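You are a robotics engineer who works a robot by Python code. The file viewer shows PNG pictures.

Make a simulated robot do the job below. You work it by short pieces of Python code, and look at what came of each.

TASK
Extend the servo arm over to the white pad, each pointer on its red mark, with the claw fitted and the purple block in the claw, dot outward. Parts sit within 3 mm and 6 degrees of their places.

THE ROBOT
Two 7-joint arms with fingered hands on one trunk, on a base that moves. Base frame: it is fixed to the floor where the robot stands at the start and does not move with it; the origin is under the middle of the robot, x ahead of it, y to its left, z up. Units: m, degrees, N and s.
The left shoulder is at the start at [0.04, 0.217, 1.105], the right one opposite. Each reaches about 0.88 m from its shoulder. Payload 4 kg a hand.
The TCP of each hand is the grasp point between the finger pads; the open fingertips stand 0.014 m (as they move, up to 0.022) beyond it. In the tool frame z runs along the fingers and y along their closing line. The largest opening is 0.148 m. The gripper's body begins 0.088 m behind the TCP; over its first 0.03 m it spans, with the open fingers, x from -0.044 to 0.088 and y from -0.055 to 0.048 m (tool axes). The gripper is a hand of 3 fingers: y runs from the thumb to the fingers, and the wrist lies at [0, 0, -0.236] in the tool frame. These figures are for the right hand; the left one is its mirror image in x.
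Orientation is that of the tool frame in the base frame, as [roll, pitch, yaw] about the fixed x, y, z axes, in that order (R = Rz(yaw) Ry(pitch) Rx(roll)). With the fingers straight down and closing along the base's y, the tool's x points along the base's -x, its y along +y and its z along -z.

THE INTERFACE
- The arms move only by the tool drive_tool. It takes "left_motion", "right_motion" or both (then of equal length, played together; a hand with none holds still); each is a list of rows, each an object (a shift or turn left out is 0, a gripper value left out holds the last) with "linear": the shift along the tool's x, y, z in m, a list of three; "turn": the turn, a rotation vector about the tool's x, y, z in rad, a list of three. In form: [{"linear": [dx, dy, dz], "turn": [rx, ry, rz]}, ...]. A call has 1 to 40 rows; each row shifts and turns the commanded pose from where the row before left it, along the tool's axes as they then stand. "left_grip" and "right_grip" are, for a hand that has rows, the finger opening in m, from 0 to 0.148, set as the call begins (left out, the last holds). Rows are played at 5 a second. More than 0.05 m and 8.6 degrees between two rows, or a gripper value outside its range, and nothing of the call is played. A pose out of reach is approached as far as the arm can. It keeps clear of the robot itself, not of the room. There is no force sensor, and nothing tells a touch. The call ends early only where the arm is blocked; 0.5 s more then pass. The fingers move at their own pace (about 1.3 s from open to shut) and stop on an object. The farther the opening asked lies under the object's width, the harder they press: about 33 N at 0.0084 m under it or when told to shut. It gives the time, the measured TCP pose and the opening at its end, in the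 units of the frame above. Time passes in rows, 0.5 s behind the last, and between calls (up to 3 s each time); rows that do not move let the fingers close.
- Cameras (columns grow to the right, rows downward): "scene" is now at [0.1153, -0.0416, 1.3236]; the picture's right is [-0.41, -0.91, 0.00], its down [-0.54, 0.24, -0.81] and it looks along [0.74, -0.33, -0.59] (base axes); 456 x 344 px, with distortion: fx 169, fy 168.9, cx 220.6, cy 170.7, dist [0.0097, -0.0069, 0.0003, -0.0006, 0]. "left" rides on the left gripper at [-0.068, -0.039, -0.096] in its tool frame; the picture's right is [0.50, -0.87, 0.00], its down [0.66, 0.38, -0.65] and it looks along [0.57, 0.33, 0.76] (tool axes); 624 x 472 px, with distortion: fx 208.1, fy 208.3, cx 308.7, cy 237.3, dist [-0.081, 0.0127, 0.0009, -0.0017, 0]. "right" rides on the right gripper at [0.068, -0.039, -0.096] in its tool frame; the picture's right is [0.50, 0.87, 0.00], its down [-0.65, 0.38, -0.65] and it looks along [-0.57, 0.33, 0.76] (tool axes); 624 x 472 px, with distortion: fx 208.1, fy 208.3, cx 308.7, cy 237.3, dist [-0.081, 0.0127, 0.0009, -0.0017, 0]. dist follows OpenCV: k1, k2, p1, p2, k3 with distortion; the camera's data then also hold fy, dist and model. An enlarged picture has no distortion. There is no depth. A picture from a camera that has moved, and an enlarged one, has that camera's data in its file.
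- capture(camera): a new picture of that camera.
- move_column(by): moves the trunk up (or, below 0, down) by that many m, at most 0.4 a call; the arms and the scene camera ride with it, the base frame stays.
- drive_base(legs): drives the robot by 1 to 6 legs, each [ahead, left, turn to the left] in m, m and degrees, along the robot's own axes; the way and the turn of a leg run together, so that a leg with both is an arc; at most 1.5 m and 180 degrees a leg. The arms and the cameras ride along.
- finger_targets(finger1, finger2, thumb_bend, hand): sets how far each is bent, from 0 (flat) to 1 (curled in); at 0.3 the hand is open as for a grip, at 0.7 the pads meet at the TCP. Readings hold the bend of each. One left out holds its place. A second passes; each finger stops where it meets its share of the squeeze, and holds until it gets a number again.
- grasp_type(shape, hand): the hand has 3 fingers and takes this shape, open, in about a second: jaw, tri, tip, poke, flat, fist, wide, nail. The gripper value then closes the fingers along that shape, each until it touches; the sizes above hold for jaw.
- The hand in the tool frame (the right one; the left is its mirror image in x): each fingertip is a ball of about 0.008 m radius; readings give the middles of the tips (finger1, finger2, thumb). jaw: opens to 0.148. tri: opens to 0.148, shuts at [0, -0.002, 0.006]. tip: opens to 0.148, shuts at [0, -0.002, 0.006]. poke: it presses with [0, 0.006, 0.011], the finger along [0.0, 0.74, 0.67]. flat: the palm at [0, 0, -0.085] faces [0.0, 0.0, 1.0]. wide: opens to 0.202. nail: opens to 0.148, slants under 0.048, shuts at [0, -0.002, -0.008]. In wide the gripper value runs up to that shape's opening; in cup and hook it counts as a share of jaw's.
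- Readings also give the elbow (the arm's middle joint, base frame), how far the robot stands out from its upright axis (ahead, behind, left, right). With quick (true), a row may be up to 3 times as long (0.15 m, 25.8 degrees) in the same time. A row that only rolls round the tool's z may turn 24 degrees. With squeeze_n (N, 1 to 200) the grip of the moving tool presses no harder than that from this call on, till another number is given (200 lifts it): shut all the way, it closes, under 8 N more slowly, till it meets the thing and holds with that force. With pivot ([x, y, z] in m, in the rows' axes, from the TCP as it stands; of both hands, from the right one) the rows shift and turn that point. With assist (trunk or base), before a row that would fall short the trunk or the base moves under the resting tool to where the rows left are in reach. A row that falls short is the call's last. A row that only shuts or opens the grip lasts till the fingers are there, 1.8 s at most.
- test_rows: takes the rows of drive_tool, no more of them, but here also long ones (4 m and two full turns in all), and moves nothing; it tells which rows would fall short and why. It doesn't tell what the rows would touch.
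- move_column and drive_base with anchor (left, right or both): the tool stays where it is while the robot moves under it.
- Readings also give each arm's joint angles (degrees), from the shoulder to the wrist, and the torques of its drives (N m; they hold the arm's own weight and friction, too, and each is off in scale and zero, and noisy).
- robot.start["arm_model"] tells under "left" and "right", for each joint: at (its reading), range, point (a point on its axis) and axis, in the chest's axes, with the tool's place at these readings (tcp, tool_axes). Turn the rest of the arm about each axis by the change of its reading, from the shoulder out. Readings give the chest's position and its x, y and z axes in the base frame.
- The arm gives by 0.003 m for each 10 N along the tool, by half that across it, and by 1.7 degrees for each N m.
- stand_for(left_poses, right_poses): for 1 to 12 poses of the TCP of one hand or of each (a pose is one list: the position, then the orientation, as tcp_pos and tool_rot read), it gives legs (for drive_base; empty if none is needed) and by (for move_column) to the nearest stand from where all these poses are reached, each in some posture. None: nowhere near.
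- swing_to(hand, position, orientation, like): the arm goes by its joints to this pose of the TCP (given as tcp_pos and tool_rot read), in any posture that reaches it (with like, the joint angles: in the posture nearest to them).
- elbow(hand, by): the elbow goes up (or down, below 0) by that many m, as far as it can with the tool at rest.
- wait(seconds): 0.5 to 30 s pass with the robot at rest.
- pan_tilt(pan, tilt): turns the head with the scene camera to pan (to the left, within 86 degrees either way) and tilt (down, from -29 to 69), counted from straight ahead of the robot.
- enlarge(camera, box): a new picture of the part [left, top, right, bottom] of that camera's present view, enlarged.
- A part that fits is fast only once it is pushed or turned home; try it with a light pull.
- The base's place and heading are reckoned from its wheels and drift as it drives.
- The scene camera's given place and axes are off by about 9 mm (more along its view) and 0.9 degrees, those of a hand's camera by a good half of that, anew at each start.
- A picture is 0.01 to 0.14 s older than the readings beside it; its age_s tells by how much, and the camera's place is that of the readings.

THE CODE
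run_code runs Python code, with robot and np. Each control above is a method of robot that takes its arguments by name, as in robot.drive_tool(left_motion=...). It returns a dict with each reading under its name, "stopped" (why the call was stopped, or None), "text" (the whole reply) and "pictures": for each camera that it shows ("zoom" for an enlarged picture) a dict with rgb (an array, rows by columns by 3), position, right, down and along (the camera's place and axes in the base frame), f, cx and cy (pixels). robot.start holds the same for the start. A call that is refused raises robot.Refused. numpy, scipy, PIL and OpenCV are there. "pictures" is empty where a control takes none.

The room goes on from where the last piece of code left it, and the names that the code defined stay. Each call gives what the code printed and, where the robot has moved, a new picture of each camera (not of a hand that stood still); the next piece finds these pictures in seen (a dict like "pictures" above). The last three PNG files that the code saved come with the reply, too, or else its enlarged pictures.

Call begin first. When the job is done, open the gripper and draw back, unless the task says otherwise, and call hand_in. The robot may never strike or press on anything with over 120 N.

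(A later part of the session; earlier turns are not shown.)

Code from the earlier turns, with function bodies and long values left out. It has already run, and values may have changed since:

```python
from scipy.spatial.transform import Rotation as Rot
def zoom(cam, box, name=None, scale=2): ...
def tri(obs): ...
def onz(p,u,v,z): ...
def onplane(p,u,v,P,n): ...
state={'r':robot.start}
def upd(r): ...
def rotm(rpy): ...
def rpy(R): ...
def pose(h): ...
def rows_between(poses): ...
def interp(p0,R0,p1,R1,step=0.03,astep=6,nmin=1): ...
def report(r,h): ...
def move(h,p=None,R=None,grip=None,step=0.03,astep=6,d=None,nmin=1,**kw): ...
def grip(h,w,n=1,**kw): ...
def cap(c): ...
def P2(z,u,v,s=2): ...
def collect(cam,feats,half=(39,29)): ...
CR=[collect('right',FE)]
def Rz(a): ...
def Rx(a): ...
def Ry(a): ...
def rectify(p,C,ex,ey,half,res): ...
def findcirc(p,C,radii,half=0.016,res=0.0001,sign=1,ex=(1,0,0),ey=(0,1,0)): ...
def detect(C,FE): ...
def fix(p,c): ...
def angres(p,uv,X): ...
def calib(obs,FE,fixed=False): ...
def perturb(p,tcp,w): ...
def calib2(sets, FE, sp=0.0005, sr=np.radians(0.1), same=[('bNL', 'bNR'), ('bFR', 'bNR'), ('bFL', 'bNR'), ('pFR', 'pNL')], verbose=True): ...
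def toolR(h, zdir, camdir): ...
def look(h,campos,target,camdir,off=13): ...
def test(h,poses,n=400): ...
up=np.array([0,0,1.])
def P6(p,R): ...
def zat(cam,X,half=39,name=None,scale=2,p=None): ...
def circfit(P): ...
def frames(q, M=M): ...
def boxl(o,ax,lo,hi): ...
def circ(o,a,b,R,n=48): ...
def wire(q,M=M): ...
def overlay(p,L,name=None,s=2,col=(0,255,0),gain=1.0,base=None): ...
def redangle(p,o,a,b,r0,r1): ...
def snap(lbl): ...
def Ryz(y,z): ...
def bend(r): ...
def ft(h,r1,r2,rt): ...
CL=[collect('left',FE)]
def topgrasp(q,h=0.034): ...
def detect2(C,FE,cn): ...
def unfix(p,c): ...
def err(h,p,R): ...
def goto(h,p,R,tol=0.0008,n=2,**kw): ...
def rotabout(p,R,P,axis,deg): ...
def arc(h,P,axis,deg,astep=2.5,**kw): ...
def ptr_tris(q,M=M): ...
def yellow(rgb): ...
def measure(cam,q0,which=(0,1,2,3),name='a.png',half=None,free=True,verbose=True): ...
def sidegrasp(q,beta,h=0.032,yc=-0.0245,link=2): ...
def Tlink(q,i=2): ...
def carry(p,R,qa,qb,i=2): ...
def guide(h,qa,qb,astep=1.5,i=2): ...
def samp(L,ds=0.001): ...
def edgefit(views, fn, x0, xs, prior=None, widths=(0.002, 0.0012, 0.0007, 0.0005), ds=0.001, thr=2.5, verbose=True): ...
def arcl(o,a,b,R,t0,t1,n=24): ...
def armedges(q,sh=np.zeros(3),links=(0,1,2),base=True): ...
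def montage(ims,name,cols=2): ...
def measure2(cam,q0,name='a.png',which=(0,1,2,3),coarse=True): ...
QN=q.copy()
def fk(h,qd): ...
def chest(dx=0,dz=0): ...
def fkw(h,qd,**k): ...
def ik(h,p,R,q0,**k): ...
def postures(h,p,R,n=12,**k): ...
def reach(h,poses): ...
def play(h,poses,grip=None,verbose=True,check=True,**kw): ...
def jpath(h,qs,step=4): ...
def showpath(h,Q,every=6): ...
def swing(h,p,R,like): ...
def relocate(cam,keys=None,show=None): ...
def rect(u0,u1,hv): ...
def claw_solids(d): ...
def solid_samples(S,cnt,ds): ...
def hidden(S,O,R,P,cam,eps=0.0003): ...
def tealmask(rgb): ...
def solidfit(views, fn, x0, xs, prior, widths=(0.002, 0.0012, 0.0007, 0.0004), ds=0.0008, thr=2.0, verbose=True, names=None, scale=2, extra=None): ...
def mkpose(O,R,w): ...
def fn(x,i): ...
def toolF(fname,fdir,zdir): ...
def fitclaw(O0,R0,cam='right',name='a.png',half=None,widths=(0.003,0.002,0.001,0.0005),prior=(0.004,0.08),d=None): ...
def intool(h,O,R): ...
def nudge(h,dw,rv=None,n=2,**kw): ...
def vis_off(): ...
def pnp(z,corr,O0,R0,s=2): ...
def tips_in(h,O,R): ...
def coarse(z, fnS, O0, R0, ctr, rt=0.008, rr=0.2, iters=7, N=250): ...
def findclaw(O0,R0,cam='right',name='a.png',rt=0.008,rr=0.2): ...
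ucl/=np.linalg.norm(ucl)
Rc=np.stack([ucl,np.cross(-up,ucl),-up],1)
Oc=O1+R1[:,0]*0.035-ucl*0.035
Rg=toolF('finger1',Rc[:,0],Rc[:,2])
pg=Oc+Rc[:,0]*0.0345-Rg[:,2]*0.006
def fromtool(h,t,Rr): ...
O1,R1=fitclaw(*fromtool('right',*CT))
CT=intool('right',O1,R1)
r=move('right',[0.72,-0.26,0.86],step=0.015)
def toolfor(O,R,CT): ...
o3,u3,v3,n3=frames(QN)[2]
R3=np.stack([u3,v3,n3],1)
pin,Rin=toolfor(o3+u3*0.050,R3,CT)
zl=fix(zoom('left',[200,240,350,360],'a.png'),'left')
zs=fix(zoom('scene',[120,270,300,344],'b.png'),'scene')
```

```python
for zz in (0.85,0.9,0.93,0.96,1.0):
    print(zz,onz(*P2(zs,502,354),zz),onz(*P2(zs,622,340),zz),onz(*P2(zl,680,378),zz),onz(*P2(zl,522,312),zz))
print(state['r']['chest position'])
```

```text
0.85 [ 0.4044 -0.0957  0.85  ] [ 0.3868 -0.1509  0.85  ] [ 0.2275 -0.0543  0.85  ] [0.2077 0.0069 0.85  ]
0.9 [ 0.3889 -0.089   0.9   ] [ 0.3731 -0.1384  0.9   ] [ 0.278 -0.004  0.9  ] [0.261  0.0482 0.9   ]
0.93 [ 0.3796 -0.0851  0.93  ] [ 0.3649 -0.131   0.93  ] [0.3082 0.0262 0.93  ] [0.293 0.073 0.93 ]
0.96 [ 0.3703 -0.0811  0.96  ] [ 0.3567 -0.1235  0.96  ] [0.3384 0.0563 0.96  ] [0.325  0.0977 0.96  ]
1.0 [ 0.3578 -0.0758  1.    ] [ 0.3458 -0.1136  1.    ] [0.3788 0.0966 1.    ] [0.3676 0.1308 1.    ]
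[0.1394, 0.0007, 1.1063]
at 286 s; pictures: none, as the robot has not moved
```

```python
r=upd(robot.drive_base(legs=[[-0.14,0,0]])); print(r['stopped'],r['robot x, y, heading'],r['right_tcp_pos'],r['left_tcp_pos'])
d1=relocate('right');d2=relocate('scene');d3=relocate('left')
O1,R1=fitclaw(*fromtool('right',*CT),name='a.png'); CT=intool('right',O1,R1); print(CT)
pre=(pin+[-0.01,-0.16,0.06],Rin)
Rm=toolF('finger1',-up,[1,0,0])
test('right',[(np.array([0.66,-0.26,0.90]),Rm),pre,(pin+u3*0.02,Rin),(pin,Rin)])
test('right',[pre,(pin+u3*0.02,Rin),(pin,Rin)])
```

```text
None [-0.0067, -0.0002, 0.2] [0.5775, -0.2571, 0.86] [0.3828, 0.221, 1.0969]
right {'bNR': array([ 0.2, -1.3]), 'bFL': array([ 1.4, -0.3])}
scene {'bNR': array([-1.4, -1.6]), 'bFR': array([-1.5, -2.2]), 'pFR': array([-1.4, -2. ]), 'pNL': array([-0.9, -1.4]), 'bNL': array([-0.5, -1.1]), 'dot': array([-1.3, -2.4])}
left {'bNR': array([-0.8,  0.1]), 'bNL': array([-0.8, -0.7]), 'bFL': array([-0.7, -0.7]), 'dot': array([-1.1, -0.3])}
edges 410 med abs mm 0.099
claw shift mm [ 2.06 -0.52 -0.15] rot [ 0.35 -4.71 -1.69]
(array([-0.031 , -0.0177,  0.002 ]), array([[ 0.8455, -0.5287, -0.0742],
       [ 0.5268,  0.8488, -0.0457],
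       [ 0.0871, -0.0005,  0.9962]]))
right hand would fall short: row 1, 2, 3, 4 (row 1: joint 5 at its end (1 is at the shoulder); short by 0.041 m and 41.0 degrees; another posture of the arm reaches the last pose; with assist the robot looks for a place from which the rows are in reach)
right hand would fall short: row 1, 2, 3 (row 1: joint 3, 5 at its end (1 is at the shoulder); short by 0.033 m and 45.0 degrees; another posture of the arm reaches the last pose; with assist the robot looks for a place from which the rows are in reach)
at 288 s; pictures: scene, right, left, a.png
```

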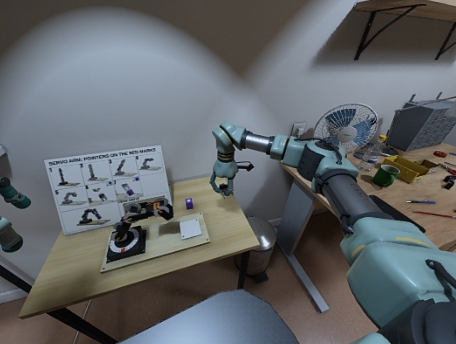

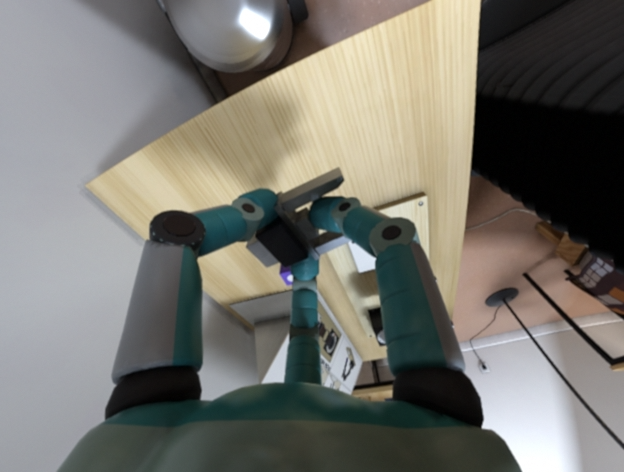

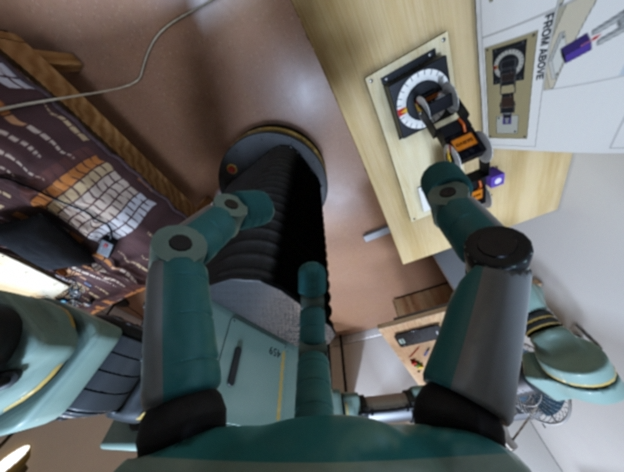

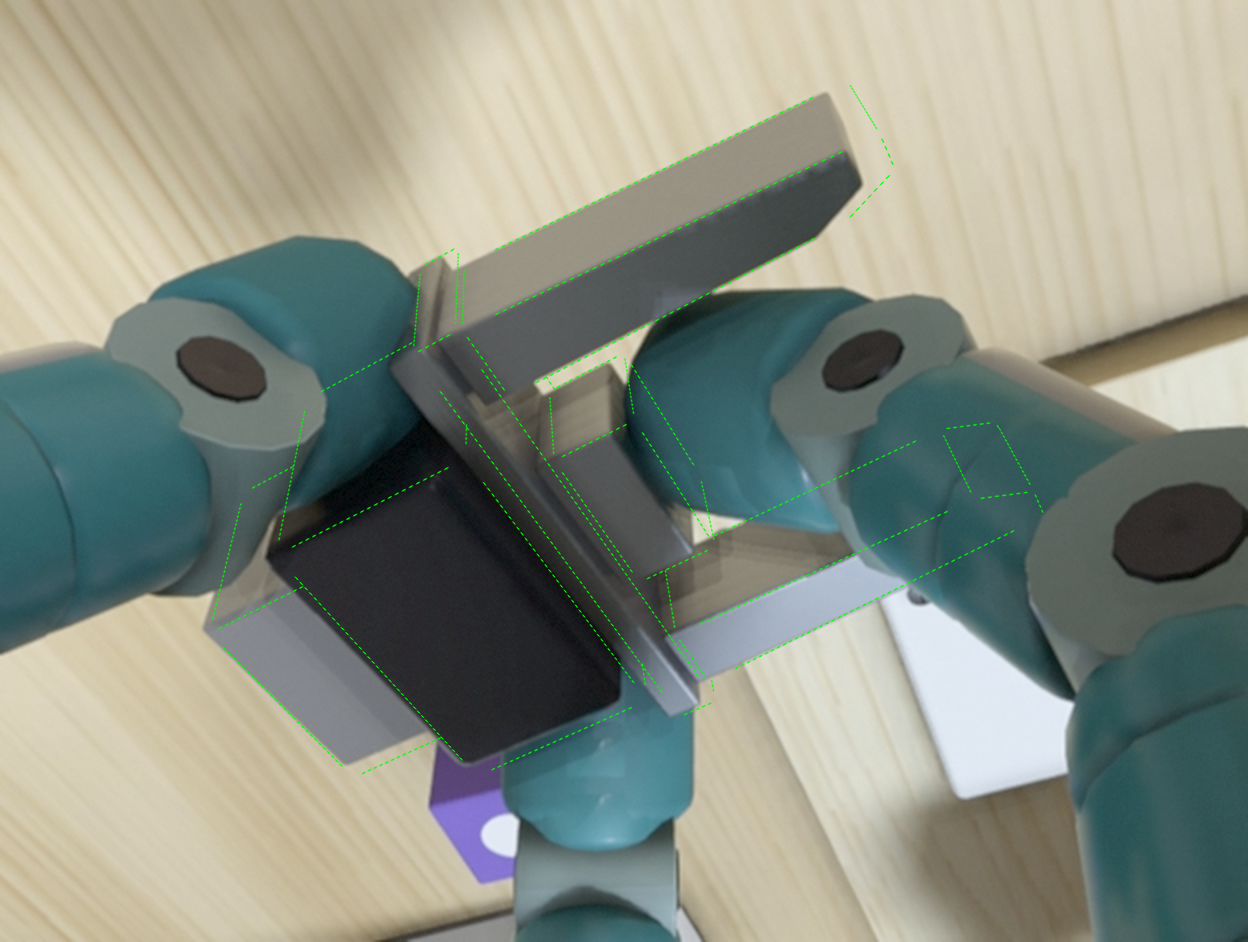

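```python
r=robot.capture(camera='right'); print([k for k in r.keys()])
r=upd(robot.wait(seconds=0.5))
CT=(np.array([-0.0302,-0.0153,0.0048]),Rot.from_matrix(np.array([[0.8641,-0.5032,-0.002],[0.5032,0.8641,-0.0064],[0.0049,0.0045,1.]])).as_matrix())
O1,R1=fitclaw(*fromtool('right',*CT),name='a.png'); CT=intool('right',O1,R1); print(CT)
d1=relocate('right');d2=relocate('scene');d3=relocate('left')
qc=np.array(state['r']['right_joint angles'])
pre=(np.array([0.56,-0.22,0.92]),Rin)
for q0 in ([36,17,-81,106,-17,-107,-28],[34,17,-78,106,95,104,84]):
    qt,e,m=ik('right',*pre,np.array(q0,float)); print(qt,e,m)
    Q=jpath('right',[qc,qt]); showpath('right',Q,8)
```

```text
['stopped', 'text', 'taken', 'pictures']
edges 626 med abs mm 0.083
claw shift mm [ 1.04 -0.74 -0.83] rot [ 0.67 -0.06  0.14]
(array([-0.0307, -0.0164,  0.0056]), array([[ 0.8653, -0.5011, -0.0091],
       [ 0.5011,  0.8654,  0.003 ],
       [ 0.0064, -0.0072,  1.    ]]))
right {'bNR': array([-1. , -2.5]), 'bFL': array([-0.3, -2.3])}
scene {'bNR': array([-1.4, -1.7]), 'bFR': array([-1.5, -2.3]), 'pFR': array([-1.4, -2. ]), 'pNL': array([-0.9, -1.4]), 'bNL': array([-0.6, -1.2]), 'dot': array([-1.1, -2.3])}
left {'bNR': array([-0.9, -1. ]), 'bNL': array([-0.5, -0.6]), 'bFL': array([-0.1, -0.8]), 'dot': array([-0.5, -1.5])}
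[ 40.3595  44.7751 -67.6351 127.7066  -5.1971 -95.773  -36.2573] 0.0005953247260327669 16.293445251557173
[  86.   38.  -85.   79. -128.  109.   60.] tcp [ 0.58 -0.24  0.86] cam [ 0.54 -0.32  0.95] wrist [ 0.57 -0.25  1.09] elb [ 0.34 -0.41  1.09]
[  79.   39.  -82.   87. -109.   77.   45.] tcp [ 0.58 -0.13  0.84] cam [ 0.58 -0.25  0.89] wrist [ 0.54 -0.24  1.05] elb [ 0.33 -0.42  1.05]
[ 72.  40. -80.  94. -90.  46.  31.] tcp [ 0.57 -0.04  0.87] cam [ 0.59 -0.16  0.88] wrist [ 0.51 -0.22  1.01] elb [ 0.32 -0.43  1.02]
[ 65.  41. -77. 102. -71.  14.  16.] tcp [0.57 0.   0.94] cam [ 0.59 -0.12  0.91] wrist [ 0.47 -0.21  0.98] elb [ 0.3  -0.43  0.99]
[ 58.  42. -74. 109. -52. -17.   1.] tcp [ 0.58 -0.02  0.99] cam [ 0.58 -0.14  0.94] wrist [ 0.43 -0.2   0.95] elb [ 0.28 -0.44  0.96]
[ 51.  43. -72. 116. -33. -49. -14.] tcp [ 0.59 -0.09  0.99] cam [ 0.55 -0.2   0.94] wrist [ 0.39 -0.2   0.94] elb [ 0.26 -0.45  0.93]
[ 44.  44. -69. 124. -15. -80. -29.] tcp [ 0.58 -0.18  0.95] cam [ 0.49 -0.26  0.92] wrist [ 0.35 -0.19  0.92] elb [ 0.24 -0.45  0.91]
[ 40.  45. -68. 128.  -5. -96. -36.] tcp [ 0.56 -0.22  0.92] cam [ 0.46 -0.29  0.92] wrist [ 0.33 -0.19  0.92] elb [ 0.22 -0.45  0.9 ]
[ 43.1442  45.5317 -71.3158 127.6937 116.3293  97.692   87.2418] 0.0002920789785519526 16.30633421649283
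[  86.   38.  -85.   79. -126.  112.   63.] tcp [ 0.56 -0.24  0.86] cam [ 0.53 -0.32  0.95] wrist [ 0.57 -0.25  1.09] elb [ 0.34 -0.41  1.09]
[ 80.  39. -83.  85. -94. 110.  66.] tcp [ 0.44 -0.14  0.87] cam [ 0.45 -0.25  0.93] wrist [ 0.55 -0.24  1.06] elb [ 0.33 -0.42  1.06]
[ 75.  40. -81.  92. -63. 108.  69.] tcp [ 0.35 -0.08  0.96] cam [ 0.37 -0.21  0.96] wrist [ 0.52 -0.23  1.02] elb [ 0.33 -0.43  1.03]
[ 69.  41. -80.  98. -31. 107.  72.] tcp [ 0.31 -0.08  1.07] cam [ 0.34 -0.2   1.02] wrist [ 0.49 -0.22  0.99] elb [ 0.31 -0.43  1.01]
[ 63.  42. -78. 105.   1. 105.  75.] tcp [ 0.35 -0.13  1.16] cam [ 0.34 -0.22  1.08] wrist [ 0.46 -0.21  0.97] elb [ 0.3  -0.44  0.98]
[ 58.  43. -76. 111.  33. 103.  79.] tcp [ 0.43 -0.18  1.18] cam [ 0.38 -0.26  1.09] wrist [ 0.42 -0.2   0.95] elb [ 0.28 -0.44  0.96]
[ 52.  44. -74. 117.  65. 101.  82.] tcp [ 0.52 -0.23  1.13] cam [ 0.43 -0.29  1.06] wrist [ 0.39 -0.2   0.93] elb [ 0.26 -0.45  0.94]
[ 47.  45. -72. 124.  96.  99.  85.] tcp [ 0.57 -0.23  1.01] cam [ 0.46 -0.29  0.98] wrist [ 0.35 -0.19  0.92] elb [ 0.24 -0.45  0.92]
[ 43.  46. -71. 128. 116.  98.  87.] tcp [ 0.56 -0.22  0.92] cam [ 0.46 -0.29  0.92] wrist [ 0.33 -0.19  0.92] elb [ 0.23 -0.46  0.91]
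at 289 s; pictures: scene, a.png
```

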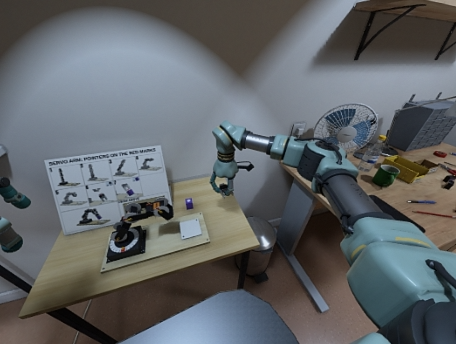

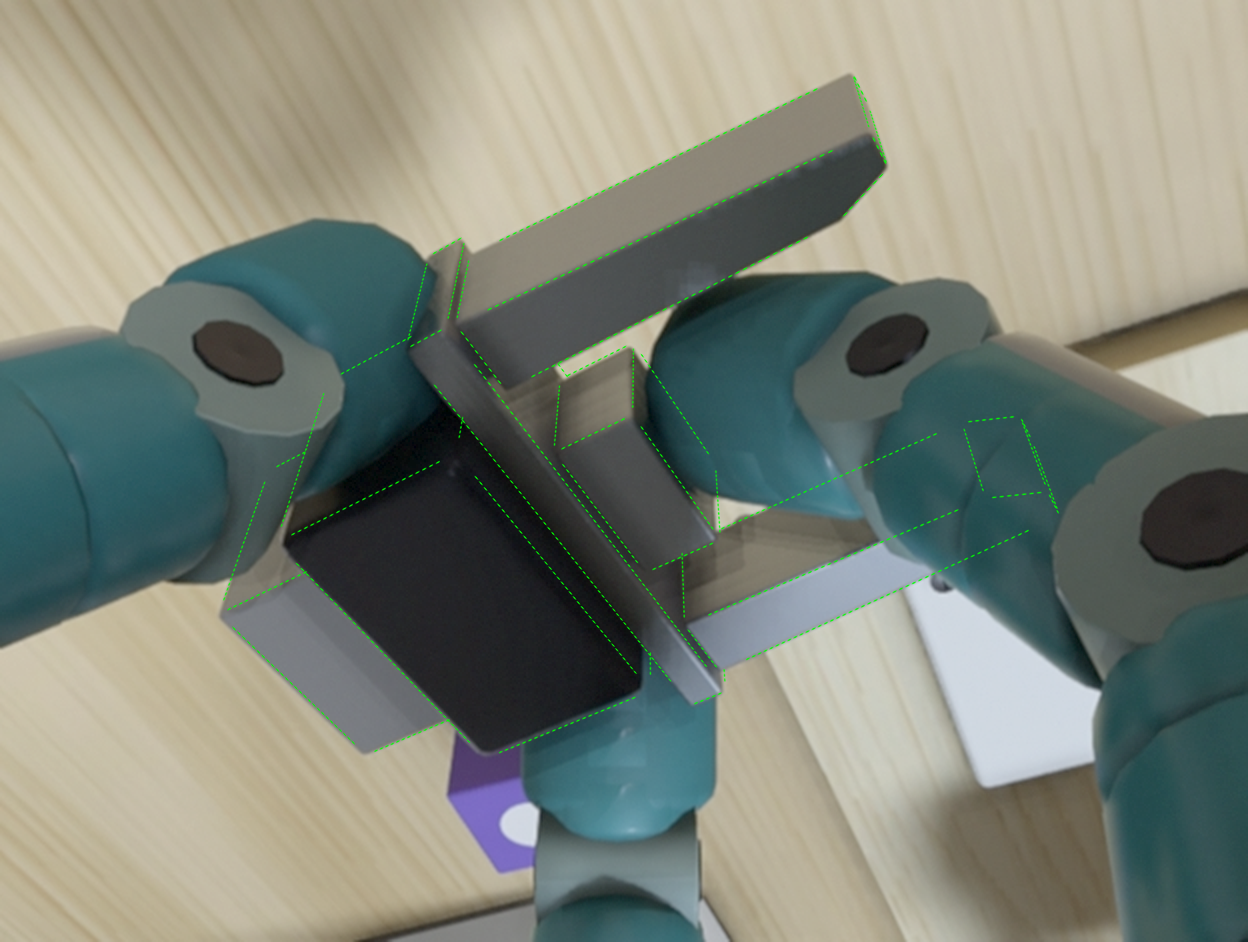

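```python
p0,R0=pose('right')
ps_=np.array([0.54,-0.35,1.0])
qs,e,m=ik('right',ps_,R0,qc); print(qs,e,m)
pre=(np.array([0.62,-0.33,1.02]),Rin)
for q0 in ([36,17,-81,106,-17,-107,-28],[34,17,-78,106,95,104,84]):
    qt,e,m=ik('right',*pre,np.array(q0,float)); print(qt,e,m)
    Q=jpath('right',[qs,qt]); showpath('right',Q,8)
test('right',[(ps_,R0)])
```

```text
[ 104.9751   47.6986  -91.2964   78.2976 -127.12    127.2371   44.2996] 0.00016223009669752395 36.762932304346535
[ 44.9991  56.7085 -48.1417 121.9979   9.239  -72.4756 -52.7736] 0.005378532039019918 22.002125091054992
[ 104.   48.  -90.   79. -124.  123.   42.] tcp [ 0.55 -0.34  0.99] cam [ 0.51 -0.42  1.09] wrist [ 0.54 -0.35  1.23] elb [ 0.29 -0.47  1.17]
[  94.   49.  -84.   86. -103.   91.   27.] tcp [ 0.57 -0.24  0.97] cam [ 0.58 -0.35  1.03] wrist [ 0.53 -0.33  1.18] elb [ 0.29 -0.47  1.13]
[ 85.  51. -77.  93. -81.  59.  11.] tcp [ 0.58 -0.14  1.  ] cam [ 0.61 -0.26  1.02] wrist [ 0.51 -0.32  1.13] elb [ 0.29 -0.48  1.09]
[ 75.  52. -70. 100. -59.  27.  -4.] tcp [ 0.6  -0.1   1.07] cam [ 0.62 -0.23  1.05] wrist [ 0.49 -0.31  1.1 ] elb [ 0.28 -0.49  1.05]
[ 65.  54. -63. 107. -37.  -5. -20.] tcp [ 0.62 -0.14  1.12] cam [ 0.61 -0.26  1.08] wrist [ 0.46 -0.31  1.07] elb [ 0.26 -0.49  1.02]
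[ 56.  55. -56. 114. -15. -37. -35.] tcp [ 0.64 -0.23  1.1 ] cam [ 0.58 -0.33  1.06] wrist [ 0.43 -0.3   1.04] elb [ 0.23 -0.5   0.99]
[ 46.  57. -49. 121.   7. -68. -51.] tcp [ 0.63 -0.32  1.03] cam [ 0.52 -0.39  1.02] wrist [ 0.39 -0.3   1.02] elb [ 0.21 -0.51  0.97]
[ 45.  57. -48. 122.   9. -72. -53.] tcp [ 0.62 -0.33  1.02] cam [ 0.52 -0.4   1.02] wrist [ 0.39 -0.3   1.02] elb [ 0.2  -0.51  0.97]
[ 53.8222  60.0509 -60.5913 121.9721 146.9014  74.2164  94.3431] 0.0006614683524463668 17.0985906790128
[ 104.   48.  -91.   79. -123.  126.   45.] tcp [ 0.53 -0.34  1.  ] cam [ 0.5  -0.41  1.09] wrist [ 0.54 -0.35  1.23] elb [ 0.29 -0.47  1.17]
[ 98.  49. -87.  84. -91. 120.  51.] tcp [ 0.46 -0.23  1.  ] cam [ 0.45 -0.34  1.05] wrist [ 0.53 -0.34  1.19] elb [ 0.29 -0.47  1.15]
[ 92.  51. -84.  89. -60. 114.  57.] tcp [ 0.39 -0.16  1.07] cam [ 0.4  -0.29  1.07] wrist [ 0.52 -0.33  1.16] elb [ 0.29 -0.48  1.12]
[ 86.  52. -80.  94. -28. 108.  62.] tcp [ 0.35 -0.15  1.17] cam [ 0.36 -0.26  1.11] wrist [ 0.51 -0.33  1.13] elb [ 0.28 -0.49  1.1 ]
[ 81.  54. -77.  99.   4. 102.  68.] tcp [ 0.37 -0.19  1.26] cam [ 0.35 -0.28  1.17] wrist [ 0.49 -0.32  1.1 ] elb [ 0.27 -0.49  1.07]
[ 75.  55. -73. 104.  36.  96.  74.] tcp [ 0.43 -0.25  1.3 ] cam [ 0.38 -0.32  1.21] wrist [ 0.47 -0.31  1.08] elb [ 0.26 -0.5   1.05]
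[ 69.  56. -69. 109.  67.  90.  80.] tcp [ 0.51 -0.32  1.29] cam [ 0.43 -0.37  1.21] wrist [ 0.45 -0.31  1.06] elb [ 0.25 -0.51  1.04]
[ 63.  58. -66. 114.  99.  83.  86.] tcp [ 0.59 -0.35  1.2 ] cam [ 0.48 -0.4   1.16] wrist [ 0.42 -0.31  1.04] elb [ 0.23 -0.51  1.02]
[ 57.  59. -62. 119. 131.  77.  91.] tcp [ 0.62 -0.35  1.08] cam [ 0.52 -0.41  1.07] wrist [ 0.4  -0.31  1.03] elb [ 0.22 -0.52  1.  ]
[ 54.  60. -61. 122. 147.  74.  94.] tcp [ 0.62 -0.33  1.02] cam [ 0.52 -0.4   1.02] wrist [ 0.39 -0.3   1.02] elb [ 0.21 -0.52  1.  ]
every row is in reach
at 289 s; pictures: scene
```

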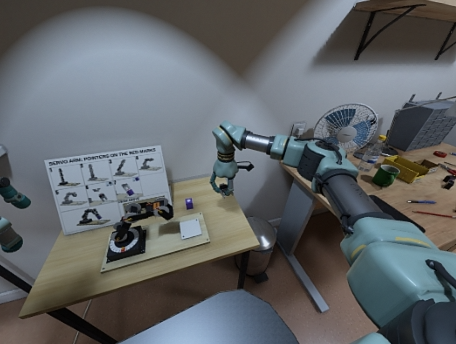

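```python
r=move('right',ps_,R0,step=0.02)
swing('right',*pre,[45,57,-48,122,9,-72,-53])
upd(robot.wait(seconds=0.5))
O1,R1=fitclaw(*fromtool('right',*CT),name='a.png'); CT=intool('right',O1,R1); print(CT)
test('right',[(np.array([0.55,-0.17,0.87]),Rin),(pin+u3*0.02,Rin),(pin,Rin)])
```

```text
right t 290.9 stopped None pos [0.538, -0.3495, 0.9998] rot [179.9, -0.1, -148.1] w 0.0174
Traceback (most recent call last):
  File "code68", line 3, in <module>
    swing('right',*pre,[45,57,-48,122,9,-72,-53])
    ~~~~~^^^^^^^^^^^^^^^^^^^^^^^^^^^^^^^^^^^^^^^^
  File "code47", line 3, in swing
    r=upd(robot.swing_to(hand=h,position=[float(x) for x in p],orientation=[float(x) for x in rpy(R)],like=[float(x) for x in like])); report(r,h); print(r[h+'_joint angles']); return r
          ~~~~~~~~~~~~~~^^^^^^^^^^^^^^^^^^^^^^^^^^^^^^^^^^^^^^^^^^^^^^^^^^^^^^^^^^^^^^^^^^^^^^^^^^^^^^^^^^^^^^^^^^^^^^^^^^^^^^^^^^^^
Refused: it found no way there; nothing moved
at 291 s; pictures: scene, right
```

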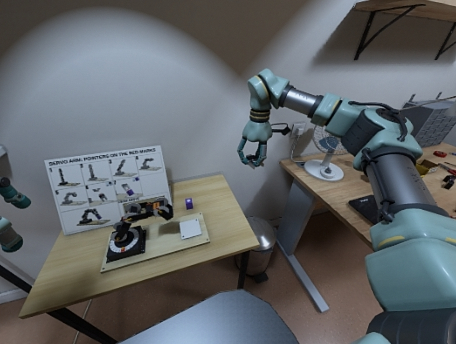

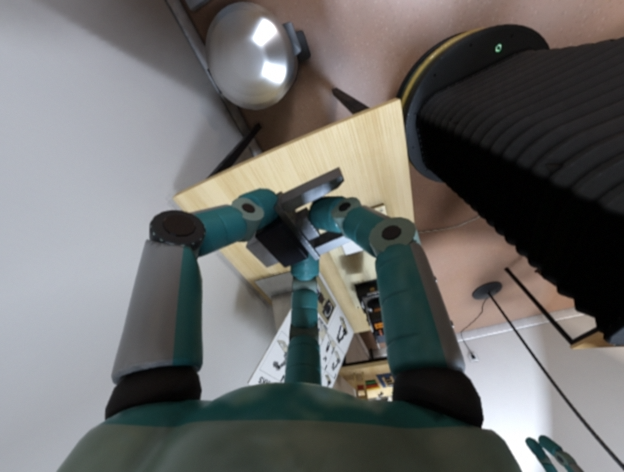

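```python
qc=np.array(state['r']['right_joint angles']); qm=np.array([66,54,-63,107,-38,-22,-20.]); qe=np.array([45,57,-48,122,9,-72,-53.])
showpath('right',jpath('right',[qc,qm,qe]),8)
pm,Rm,_=fkw('right',qm)
swing('right',pm,Rm,qm)
swing('right',*pre,qe)
upd(robot.wait(seconds=0.5))
O1,R1=fitclaw(*fromtool('right',*CT),name='a.png'); CT=intool('right',O1,R1); print(CT)
test('right',[(np.array([0.55,-0.17,0.87]),Rin),(pin+u3*0.02,Rin),(pin,Rin)])
```

```text
[ 105.   49.  -91.   81. -124.  123.   44.] tcp [ 0.54 -0.34  1.  ] cam [ 0.51 -0.42  1.09] wrist [ 0.53 -0.35  1.23] elb [ 0.29 -0.47  1.17]
[  96.   50.  -85.   87. -106.   92.   30.] tcp [ 0.58 -0.25  0.97] cam [ 0.57 -0.36  1.04] wrist [ 0.53 -0.33  1.19] elb [ 0.29 -0.48  1.14]
[ 88.  51. -79.  92. -87.  61.  16.] tcp [ 0.6  -0.16  1.  ] cam [ 0.61 -0.28  1.03] wrist [ 0.51 -0.32  1.15] elb [ 0.29 -0.48  1.1 ]
[ 80.  52. -73.  98. -68.  29.   2.] tcp [ 0.62 -0.12  1.07] cam [ 0.63 -0.24  1.07] wrist [ 0.5  -0.32  1.12] elb [ 0.28 -0.49  1.07]
[ 71.  53. -67. 104. -50.  -2. -11.] tcp [ 0.64 -0.15  1.13] cam [ 0.63 -0.27  1.1 ] wrist [ 0.47 -0.31  1.09] elb [ 0.27 -0.49  1.04]
[ 61.  55. -60. 110. -27. -34. -28.] tcp [ 0.65 -0.23  1.14] cam [ 0.6  -0.33  1.09] wrist [ 0.44 -0.31  1.06] elb [ 0.25 -0.5   1.01]
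[ 48.  57. -50. 120.   2. -64. -48.] tcp [ 0.63 -0.31  1.05] cam [ 0.53 -0.39  1.03] wrist [ 0.4  -0.31  1.03] elb [ 0.21 -0.51  0.97]
[ 45.  57. -48. 122.   9. -72. -53.] tcp [ 0.62 -0.33  1.02] cam [ 0.52 -0.4   1.02] wrist [ 0.39 -0.31  1.02] elb [ 0.2  -0.51  0.97]
Traceback (most recent call last):
  File "code69", line 5, in <module>
    swing('right',pm,Rm,qm)
    ~~~~~^^^^^^^^^^^^^^^^^^
  File "code47", line 3, in swing
    r=upd(robot.swing_to(hand=h,position=[float(x) for x in p],orientation=[float(x) for x in rpy(R)],like=[float(x) for x in like])); report(r,h); print(r[h+'_joint angles']); return r
          ~~~~~~~~~~~~~~^^^^^^^^^^^^^^^^^^^^^^^^^^^^^^^^^^^^^^^^^^^^^^^^^^^^^^^^^^^^^^^^^^^^^^^^^^^^^^^^^^^^^^^^^^^^^^^^^^^^^^^^^^^^
Refused: it found no way there; nothing moved
at 291 s; pictures: scene
```

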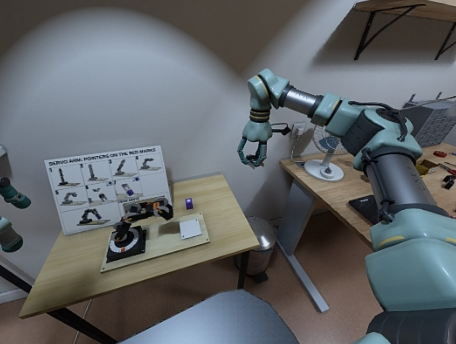

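```python
def fkposes(h,Q):
    p0,R0=pose(h); a,B,_=fkw(h,np.array(state['r'][h+'_joint angles'])); out=[]
    for q in Q:
        p,R,_=fkw(h,q); out.append((p+(p0-a),R0@B.T@R))
    return out
P=fkposes('right',jpath('right',[qc,qm,qe],step=6)); print(len(P))
t=test('right',P+[(np.array([0.55,-0.17,0.87]),Rin),(pin,Rin)])
qm2=np.array([70,54,-70,105,30,60,80.]); qe2=np.array([45,45,-70,122,110,95,88.])
Q2=jpath('right',[qc,qe2],step=8); P2_=fkposes('right',Q2); print(len(P2_))
t=test('right',P2_+[(np.array([0.55,-0.17,0.87]),Rin),(pin,Rin)])
```

```text
34
every row is in reach
30
every row is in reach
at 291 s; pictures: scene
```

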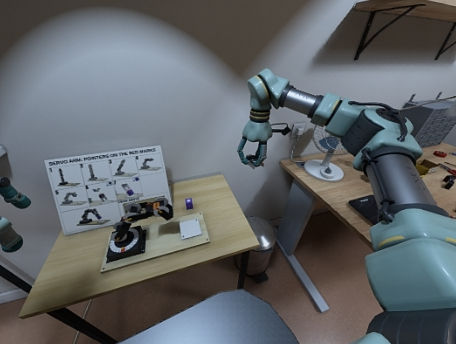

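```python
P=fkposes('right',jpath('right',[qc,qm,qe],step=5)); print(len(P),max(np.degrees(np.linalg.norm(r_['turn'])) for r_ in rows_between([pose('right')]+P)))
r=play('right',P); print(r['right_joint angles'],r['text'].split('\n')[0])
upd(robot.wait(seconds=0.5))
O1,R1=fitclaw(*fromtool('right',*CT),name='a.png'); print(intool('right',O1,R1))
t=test('right',[(np.array([0.55,-0.17,0.87]),Rin),(pin+u3*0.02,Rin),(pin,Rin)])
```

```text
40 6.6951419543993005
right t 300.1 stopped None pos [0.6239, -0.3315, 1.0186] rot [-90.4, 32.3, -96.4] w 0.0169
[77.6, 63.1, -91.2, 122.2, 7.8, -78.5, -27.5] time_s: 300.1
edges 626 med abs mm 0.091
claw shift mm [1.59 1.26 2.37] rot [-0.18  0.07  0.03]
(array([-0.0333, -0.0176,  0.007 ]), array([[ 0.867 , -0.4983, -0.0091],
       [ 0.4983,  0.867 ,  0.004 ],
       [ 0.0058, -0.008 ,  1.    ]]))
every row is in reach
at 301 s; pictures: scene, right, a.png
```

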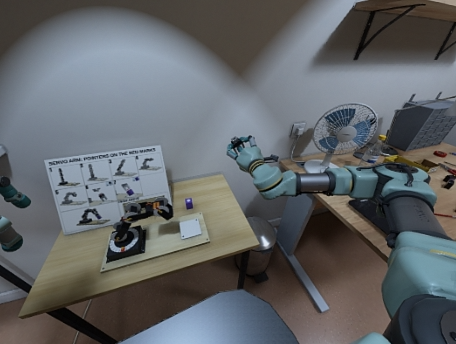

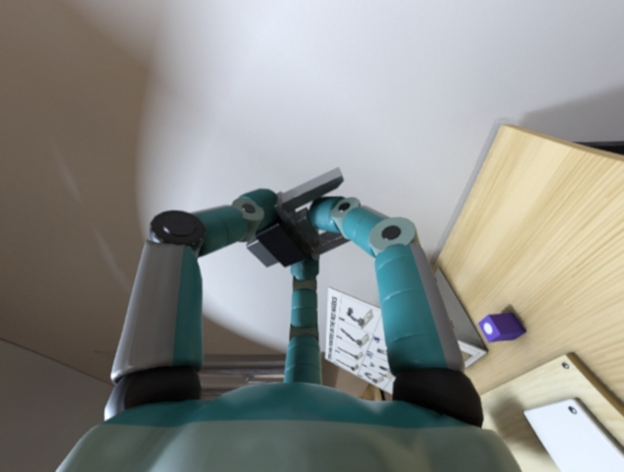

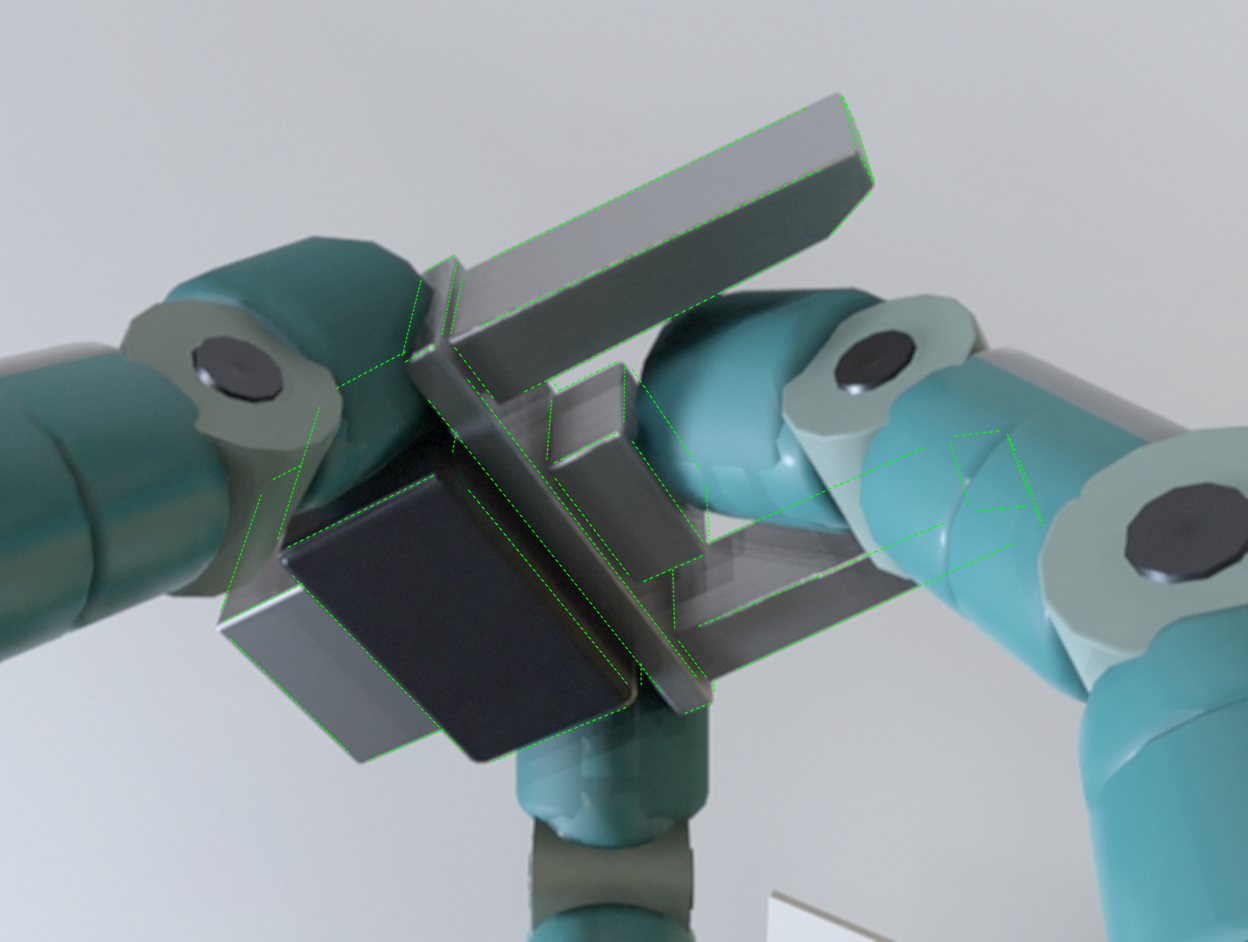

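```python
def camintool(p,ps):
    Rc=np.stack([p['right'],p['down'],p['along']],1); return ps[1].T@(p['position']-ps[0]), np.degrees(Rot.from_matrix(ps[1].T@Rc).as_rotvec())
for c in CR: print(*camintool(c['full'],c['pose']))
print('now'); 
for i in range(3):
    r=upd(robot.wait(seconds=0.5)); p=cap('right'); print(*camintool(p,pose('right')),r['right_tcp_pos'],p['position'])
print(*camintool(robot.start['pictures']['right'],(np.array(robot.start['right_tcp_pos']),rotm(robot.start['right_tool_rot']))))
```

```text
[ 0.0669 -0.0403 -0.0965] [-36.9816 -21.2835  57.3976]
[ 0.0678 -0.0409 -0.0958] [-37.0109 -21.2297  57.3306]
[ 0.0661 -0.0401 -0.0976] [-37.0773 -21.2124  57.281 ]
[ 0.0681 -0.0393 -0.0981] [-37.0096 -21.2658  57.3446]
[ 0.0689 -0.0407 -0.097 ] [-37.0206 -21.3205  57.297 ]
[ 0.0678 -0.0395 -0.0967] [-37.1391 -21.3274  57.198 ]
[ 0.0676 -0.0417 -0.0953] [-37.0066 -21.3672  57.3279]
[ 0.068  -0.0388 -0.0967] [-37.0751 -21.3465  57.3258]
now
[ 0.0664 -0.0405 -0.095 ] [-37.0895 -21.3939  57.1921] [0.6232, -0.3327, 1.0195] [ 0.5202 -0.3996  1.0185]
[ 0.0664 -0.0404 -0.0952] [-37.0822 -21.3899  57.193 ] [0.6232, -0.3328, 1.0195] [ 0.5201 -0.3996  1.0185]
[ 0.0664 -0.0403 -0.0952] [-37.0857 -21.3839  57.1955] [0.6232, -0.3328, 1.0195] [ 0.5201 -0.3996  1.0184]
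[ 0.0681 -0.0399 -0.0953] [-37.1307 -21.3336  57.3548]
at 302 s; pictures: scene
```

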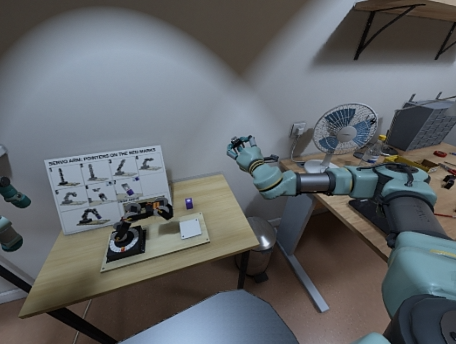

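```python
MT={}
for h,C in(('right',CR),('left',CL)):
    a=[camintool(c['full'],c['pose']) for c in C]; MT[h]=(np.mean([x[0] for x in a],0),Rot.from_rotvec(np.radians(np.mean([x[1] for x in a],0))).as_matrix())
print(MT)
def campose(h,p=None):
    p=p or cap(h); Rc=np.stack([p['right'],p['down'],p['along']],1); U,_,Vt=np.linalg.svd(Rc); Rc=U@Vt
    R=Rc@MT[h][1].T; return p['position']-R@MT[h][0],R
def intool(h,O,R):
    p,Rt=campose(h); return Rt.T@(O-p),Rt.T@R
def fromtool(h,t,Rr):
    p,R=campose(h); return p+R@t,R@Rr
CT=(np.array([-0.0307,-0.0164,0.0056]),CT[1])
O1,R1=fitclaw(*fromtool('right',*CT),name=None); CT=intool('right',O1,R1); print(CT)
pin,Rin=toolfor(o3+u3*0.050,R3,CT)
r=move('right',[0.545,-0.16,0.88],Rin,step=0.02); print(r['right_joint angles'],r['right_elbow'])
r=move('left',[0.50,0.02,1.04])
O1,R1=fromtool('right',*CT)
z=zat('left',O1,39); overlay(z,boxl(O1,R1.T,(0,-.004,-.004),(0.009,.004,.004)),'a.png',gain=1.5); zsock=z
z=zat('scene',O1,28,'b.png')
```

```text
{'right': (array([ 0.0676, -0.0402, -0.0967]), array([[ 0.5008, -0.6549, -0.566 ],
       [ 0.8656,  0.3781,  0.3283],
       [-0.001 , -0.6543,  0.7562]])), 'left': (array([-0.0664, -0.0388, -0.0965]), array([[ 0.5007,  0.6547,  0.5663],
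       [-0.8656,  0.3782,  0.3281],
       [ 0.0006, -0.6545,  0.7561]]))}
edges 617 med abs mm 0.092
claw shift mm [-0.1   0.38  1.51] rot [-0.05  0.18  0.06]
(array([-0.0318, -0.0174,  0.0055]), array([[ 0.8659, -0.5001, -0.0083],
       [ 0.5001,  0.8659,  0.0062],
       [ 0.0041, -0.0095,  0.9999]]))
right t 305.0 stopped None pos [0.5457, -0.1599, 0.8809] rot [-89.8, 32.6, -96.6] w 0.0169
[52.0, 36.2, -91.7, 123.8, 0.8, -117.9, -15.0] [0.2786, -0.408, 0.9149]
left t 307.4 stopped None pos [0.5014, 0.0169, 1.0398] rot [179.7, 0.1, -95.9] w 0.083
at 307 s; pictures: scene, right, left, a.png, b.png
```

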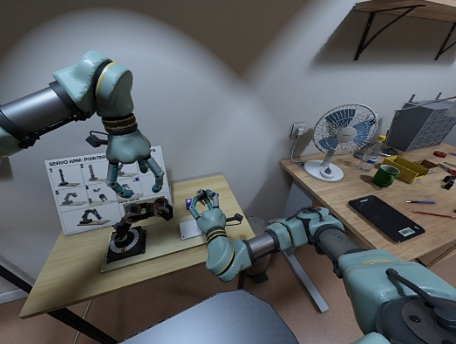

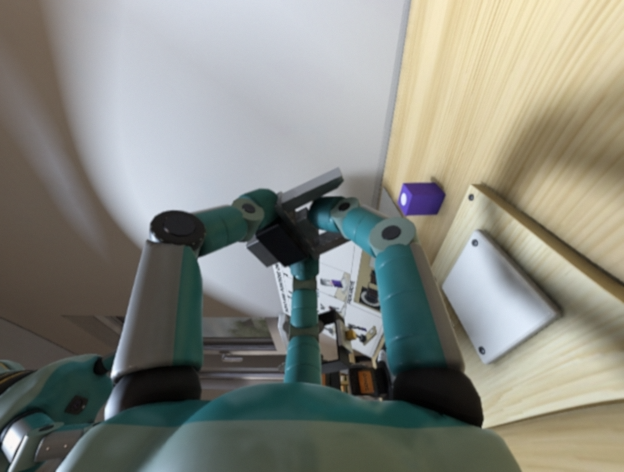

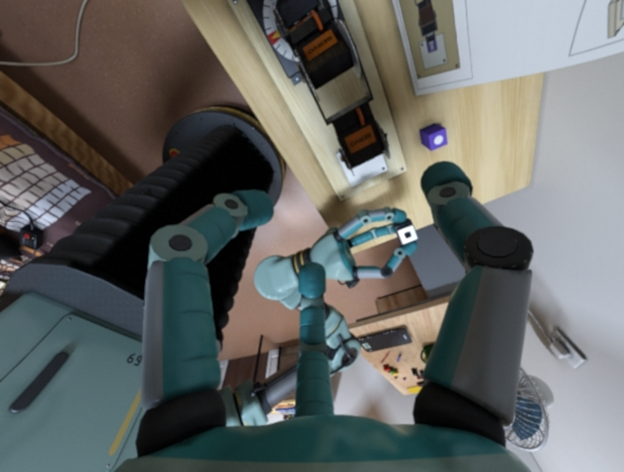

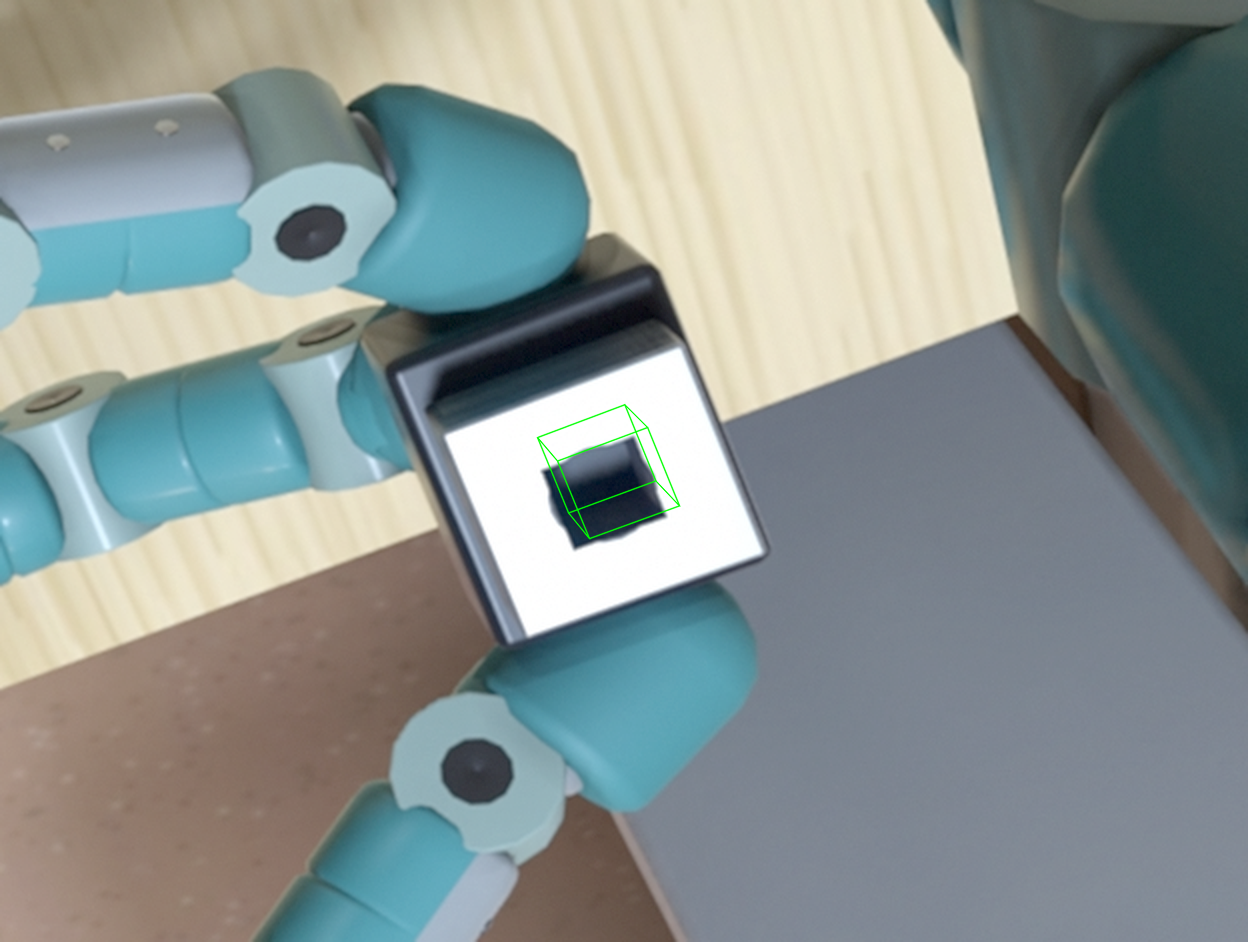

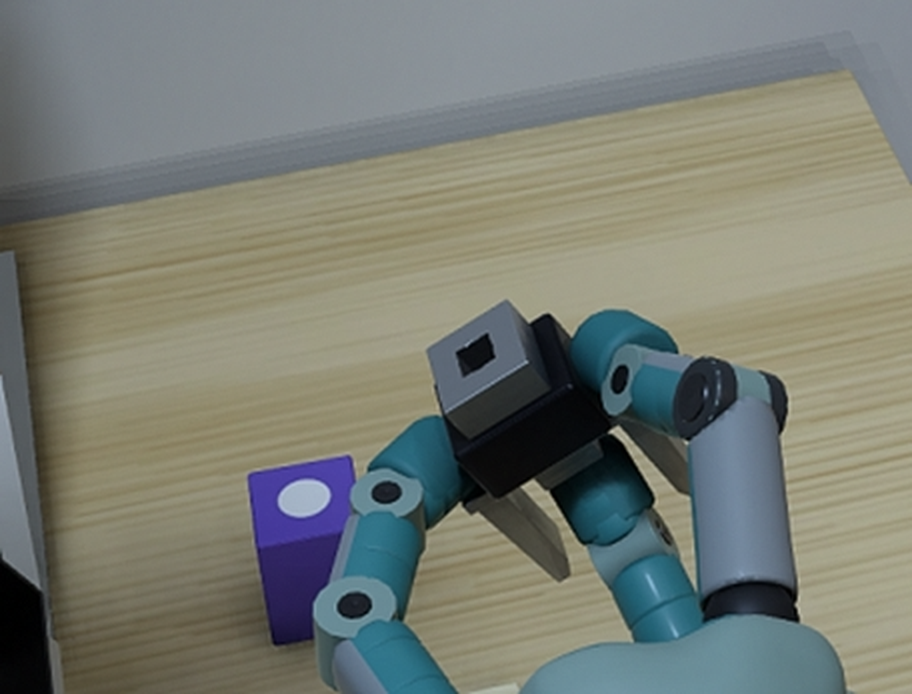

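```python
def at_gap(g,dv=0,dn=0):
    return toolfor(o3+u3*(0.059+g)+v3*dv+n3*dn,R3,CT)
pa=at_gap(0.013,-0.06); print(pa[0],at_gap(0.012)[0])
r=move('right',*pa,step=0.015)
r=move('right',*at_gap(0.012),step=0.008); print(r['right_joint angles'],r['right_elbow'])
upd(robot.wait(seconds=0.5))
O1,R1=fromtool('right',*CT)
z=zat('right',o3+u3*0.06,110); overlay(z,wire(QN),'a.png',gain=1.6)
z=zat('scene',o3+u3*0.055,28); overlay(z,wire(QN),'b.png',gain=1.6)
z=zat('left',o3+u3*0.055,45); overlay(z,wire(QN),'c.png',gain=1.6)
```

```text
[ 0.5381 -0.1101  0.8219] [ 0.544  -0.0566  0.7953]
right t 309.3 stopped None pos [0.5381, -0.1098, 0.8192] rot [-89.8, 32.6, -96.6] w 0.0169
right t 311.3 stopped None pos [0.5433, -0.0581, 0.7973] rot [-90.1, 32.7, -97.2] w 0.0169
[44.3, 18.0, -93.8, 103.2, -5.8, -119.2, -10.9] [0.2821, -0.3012, 0.8513]
at 312 s; pictures: scene, right, a.png, b.png, c.png
```

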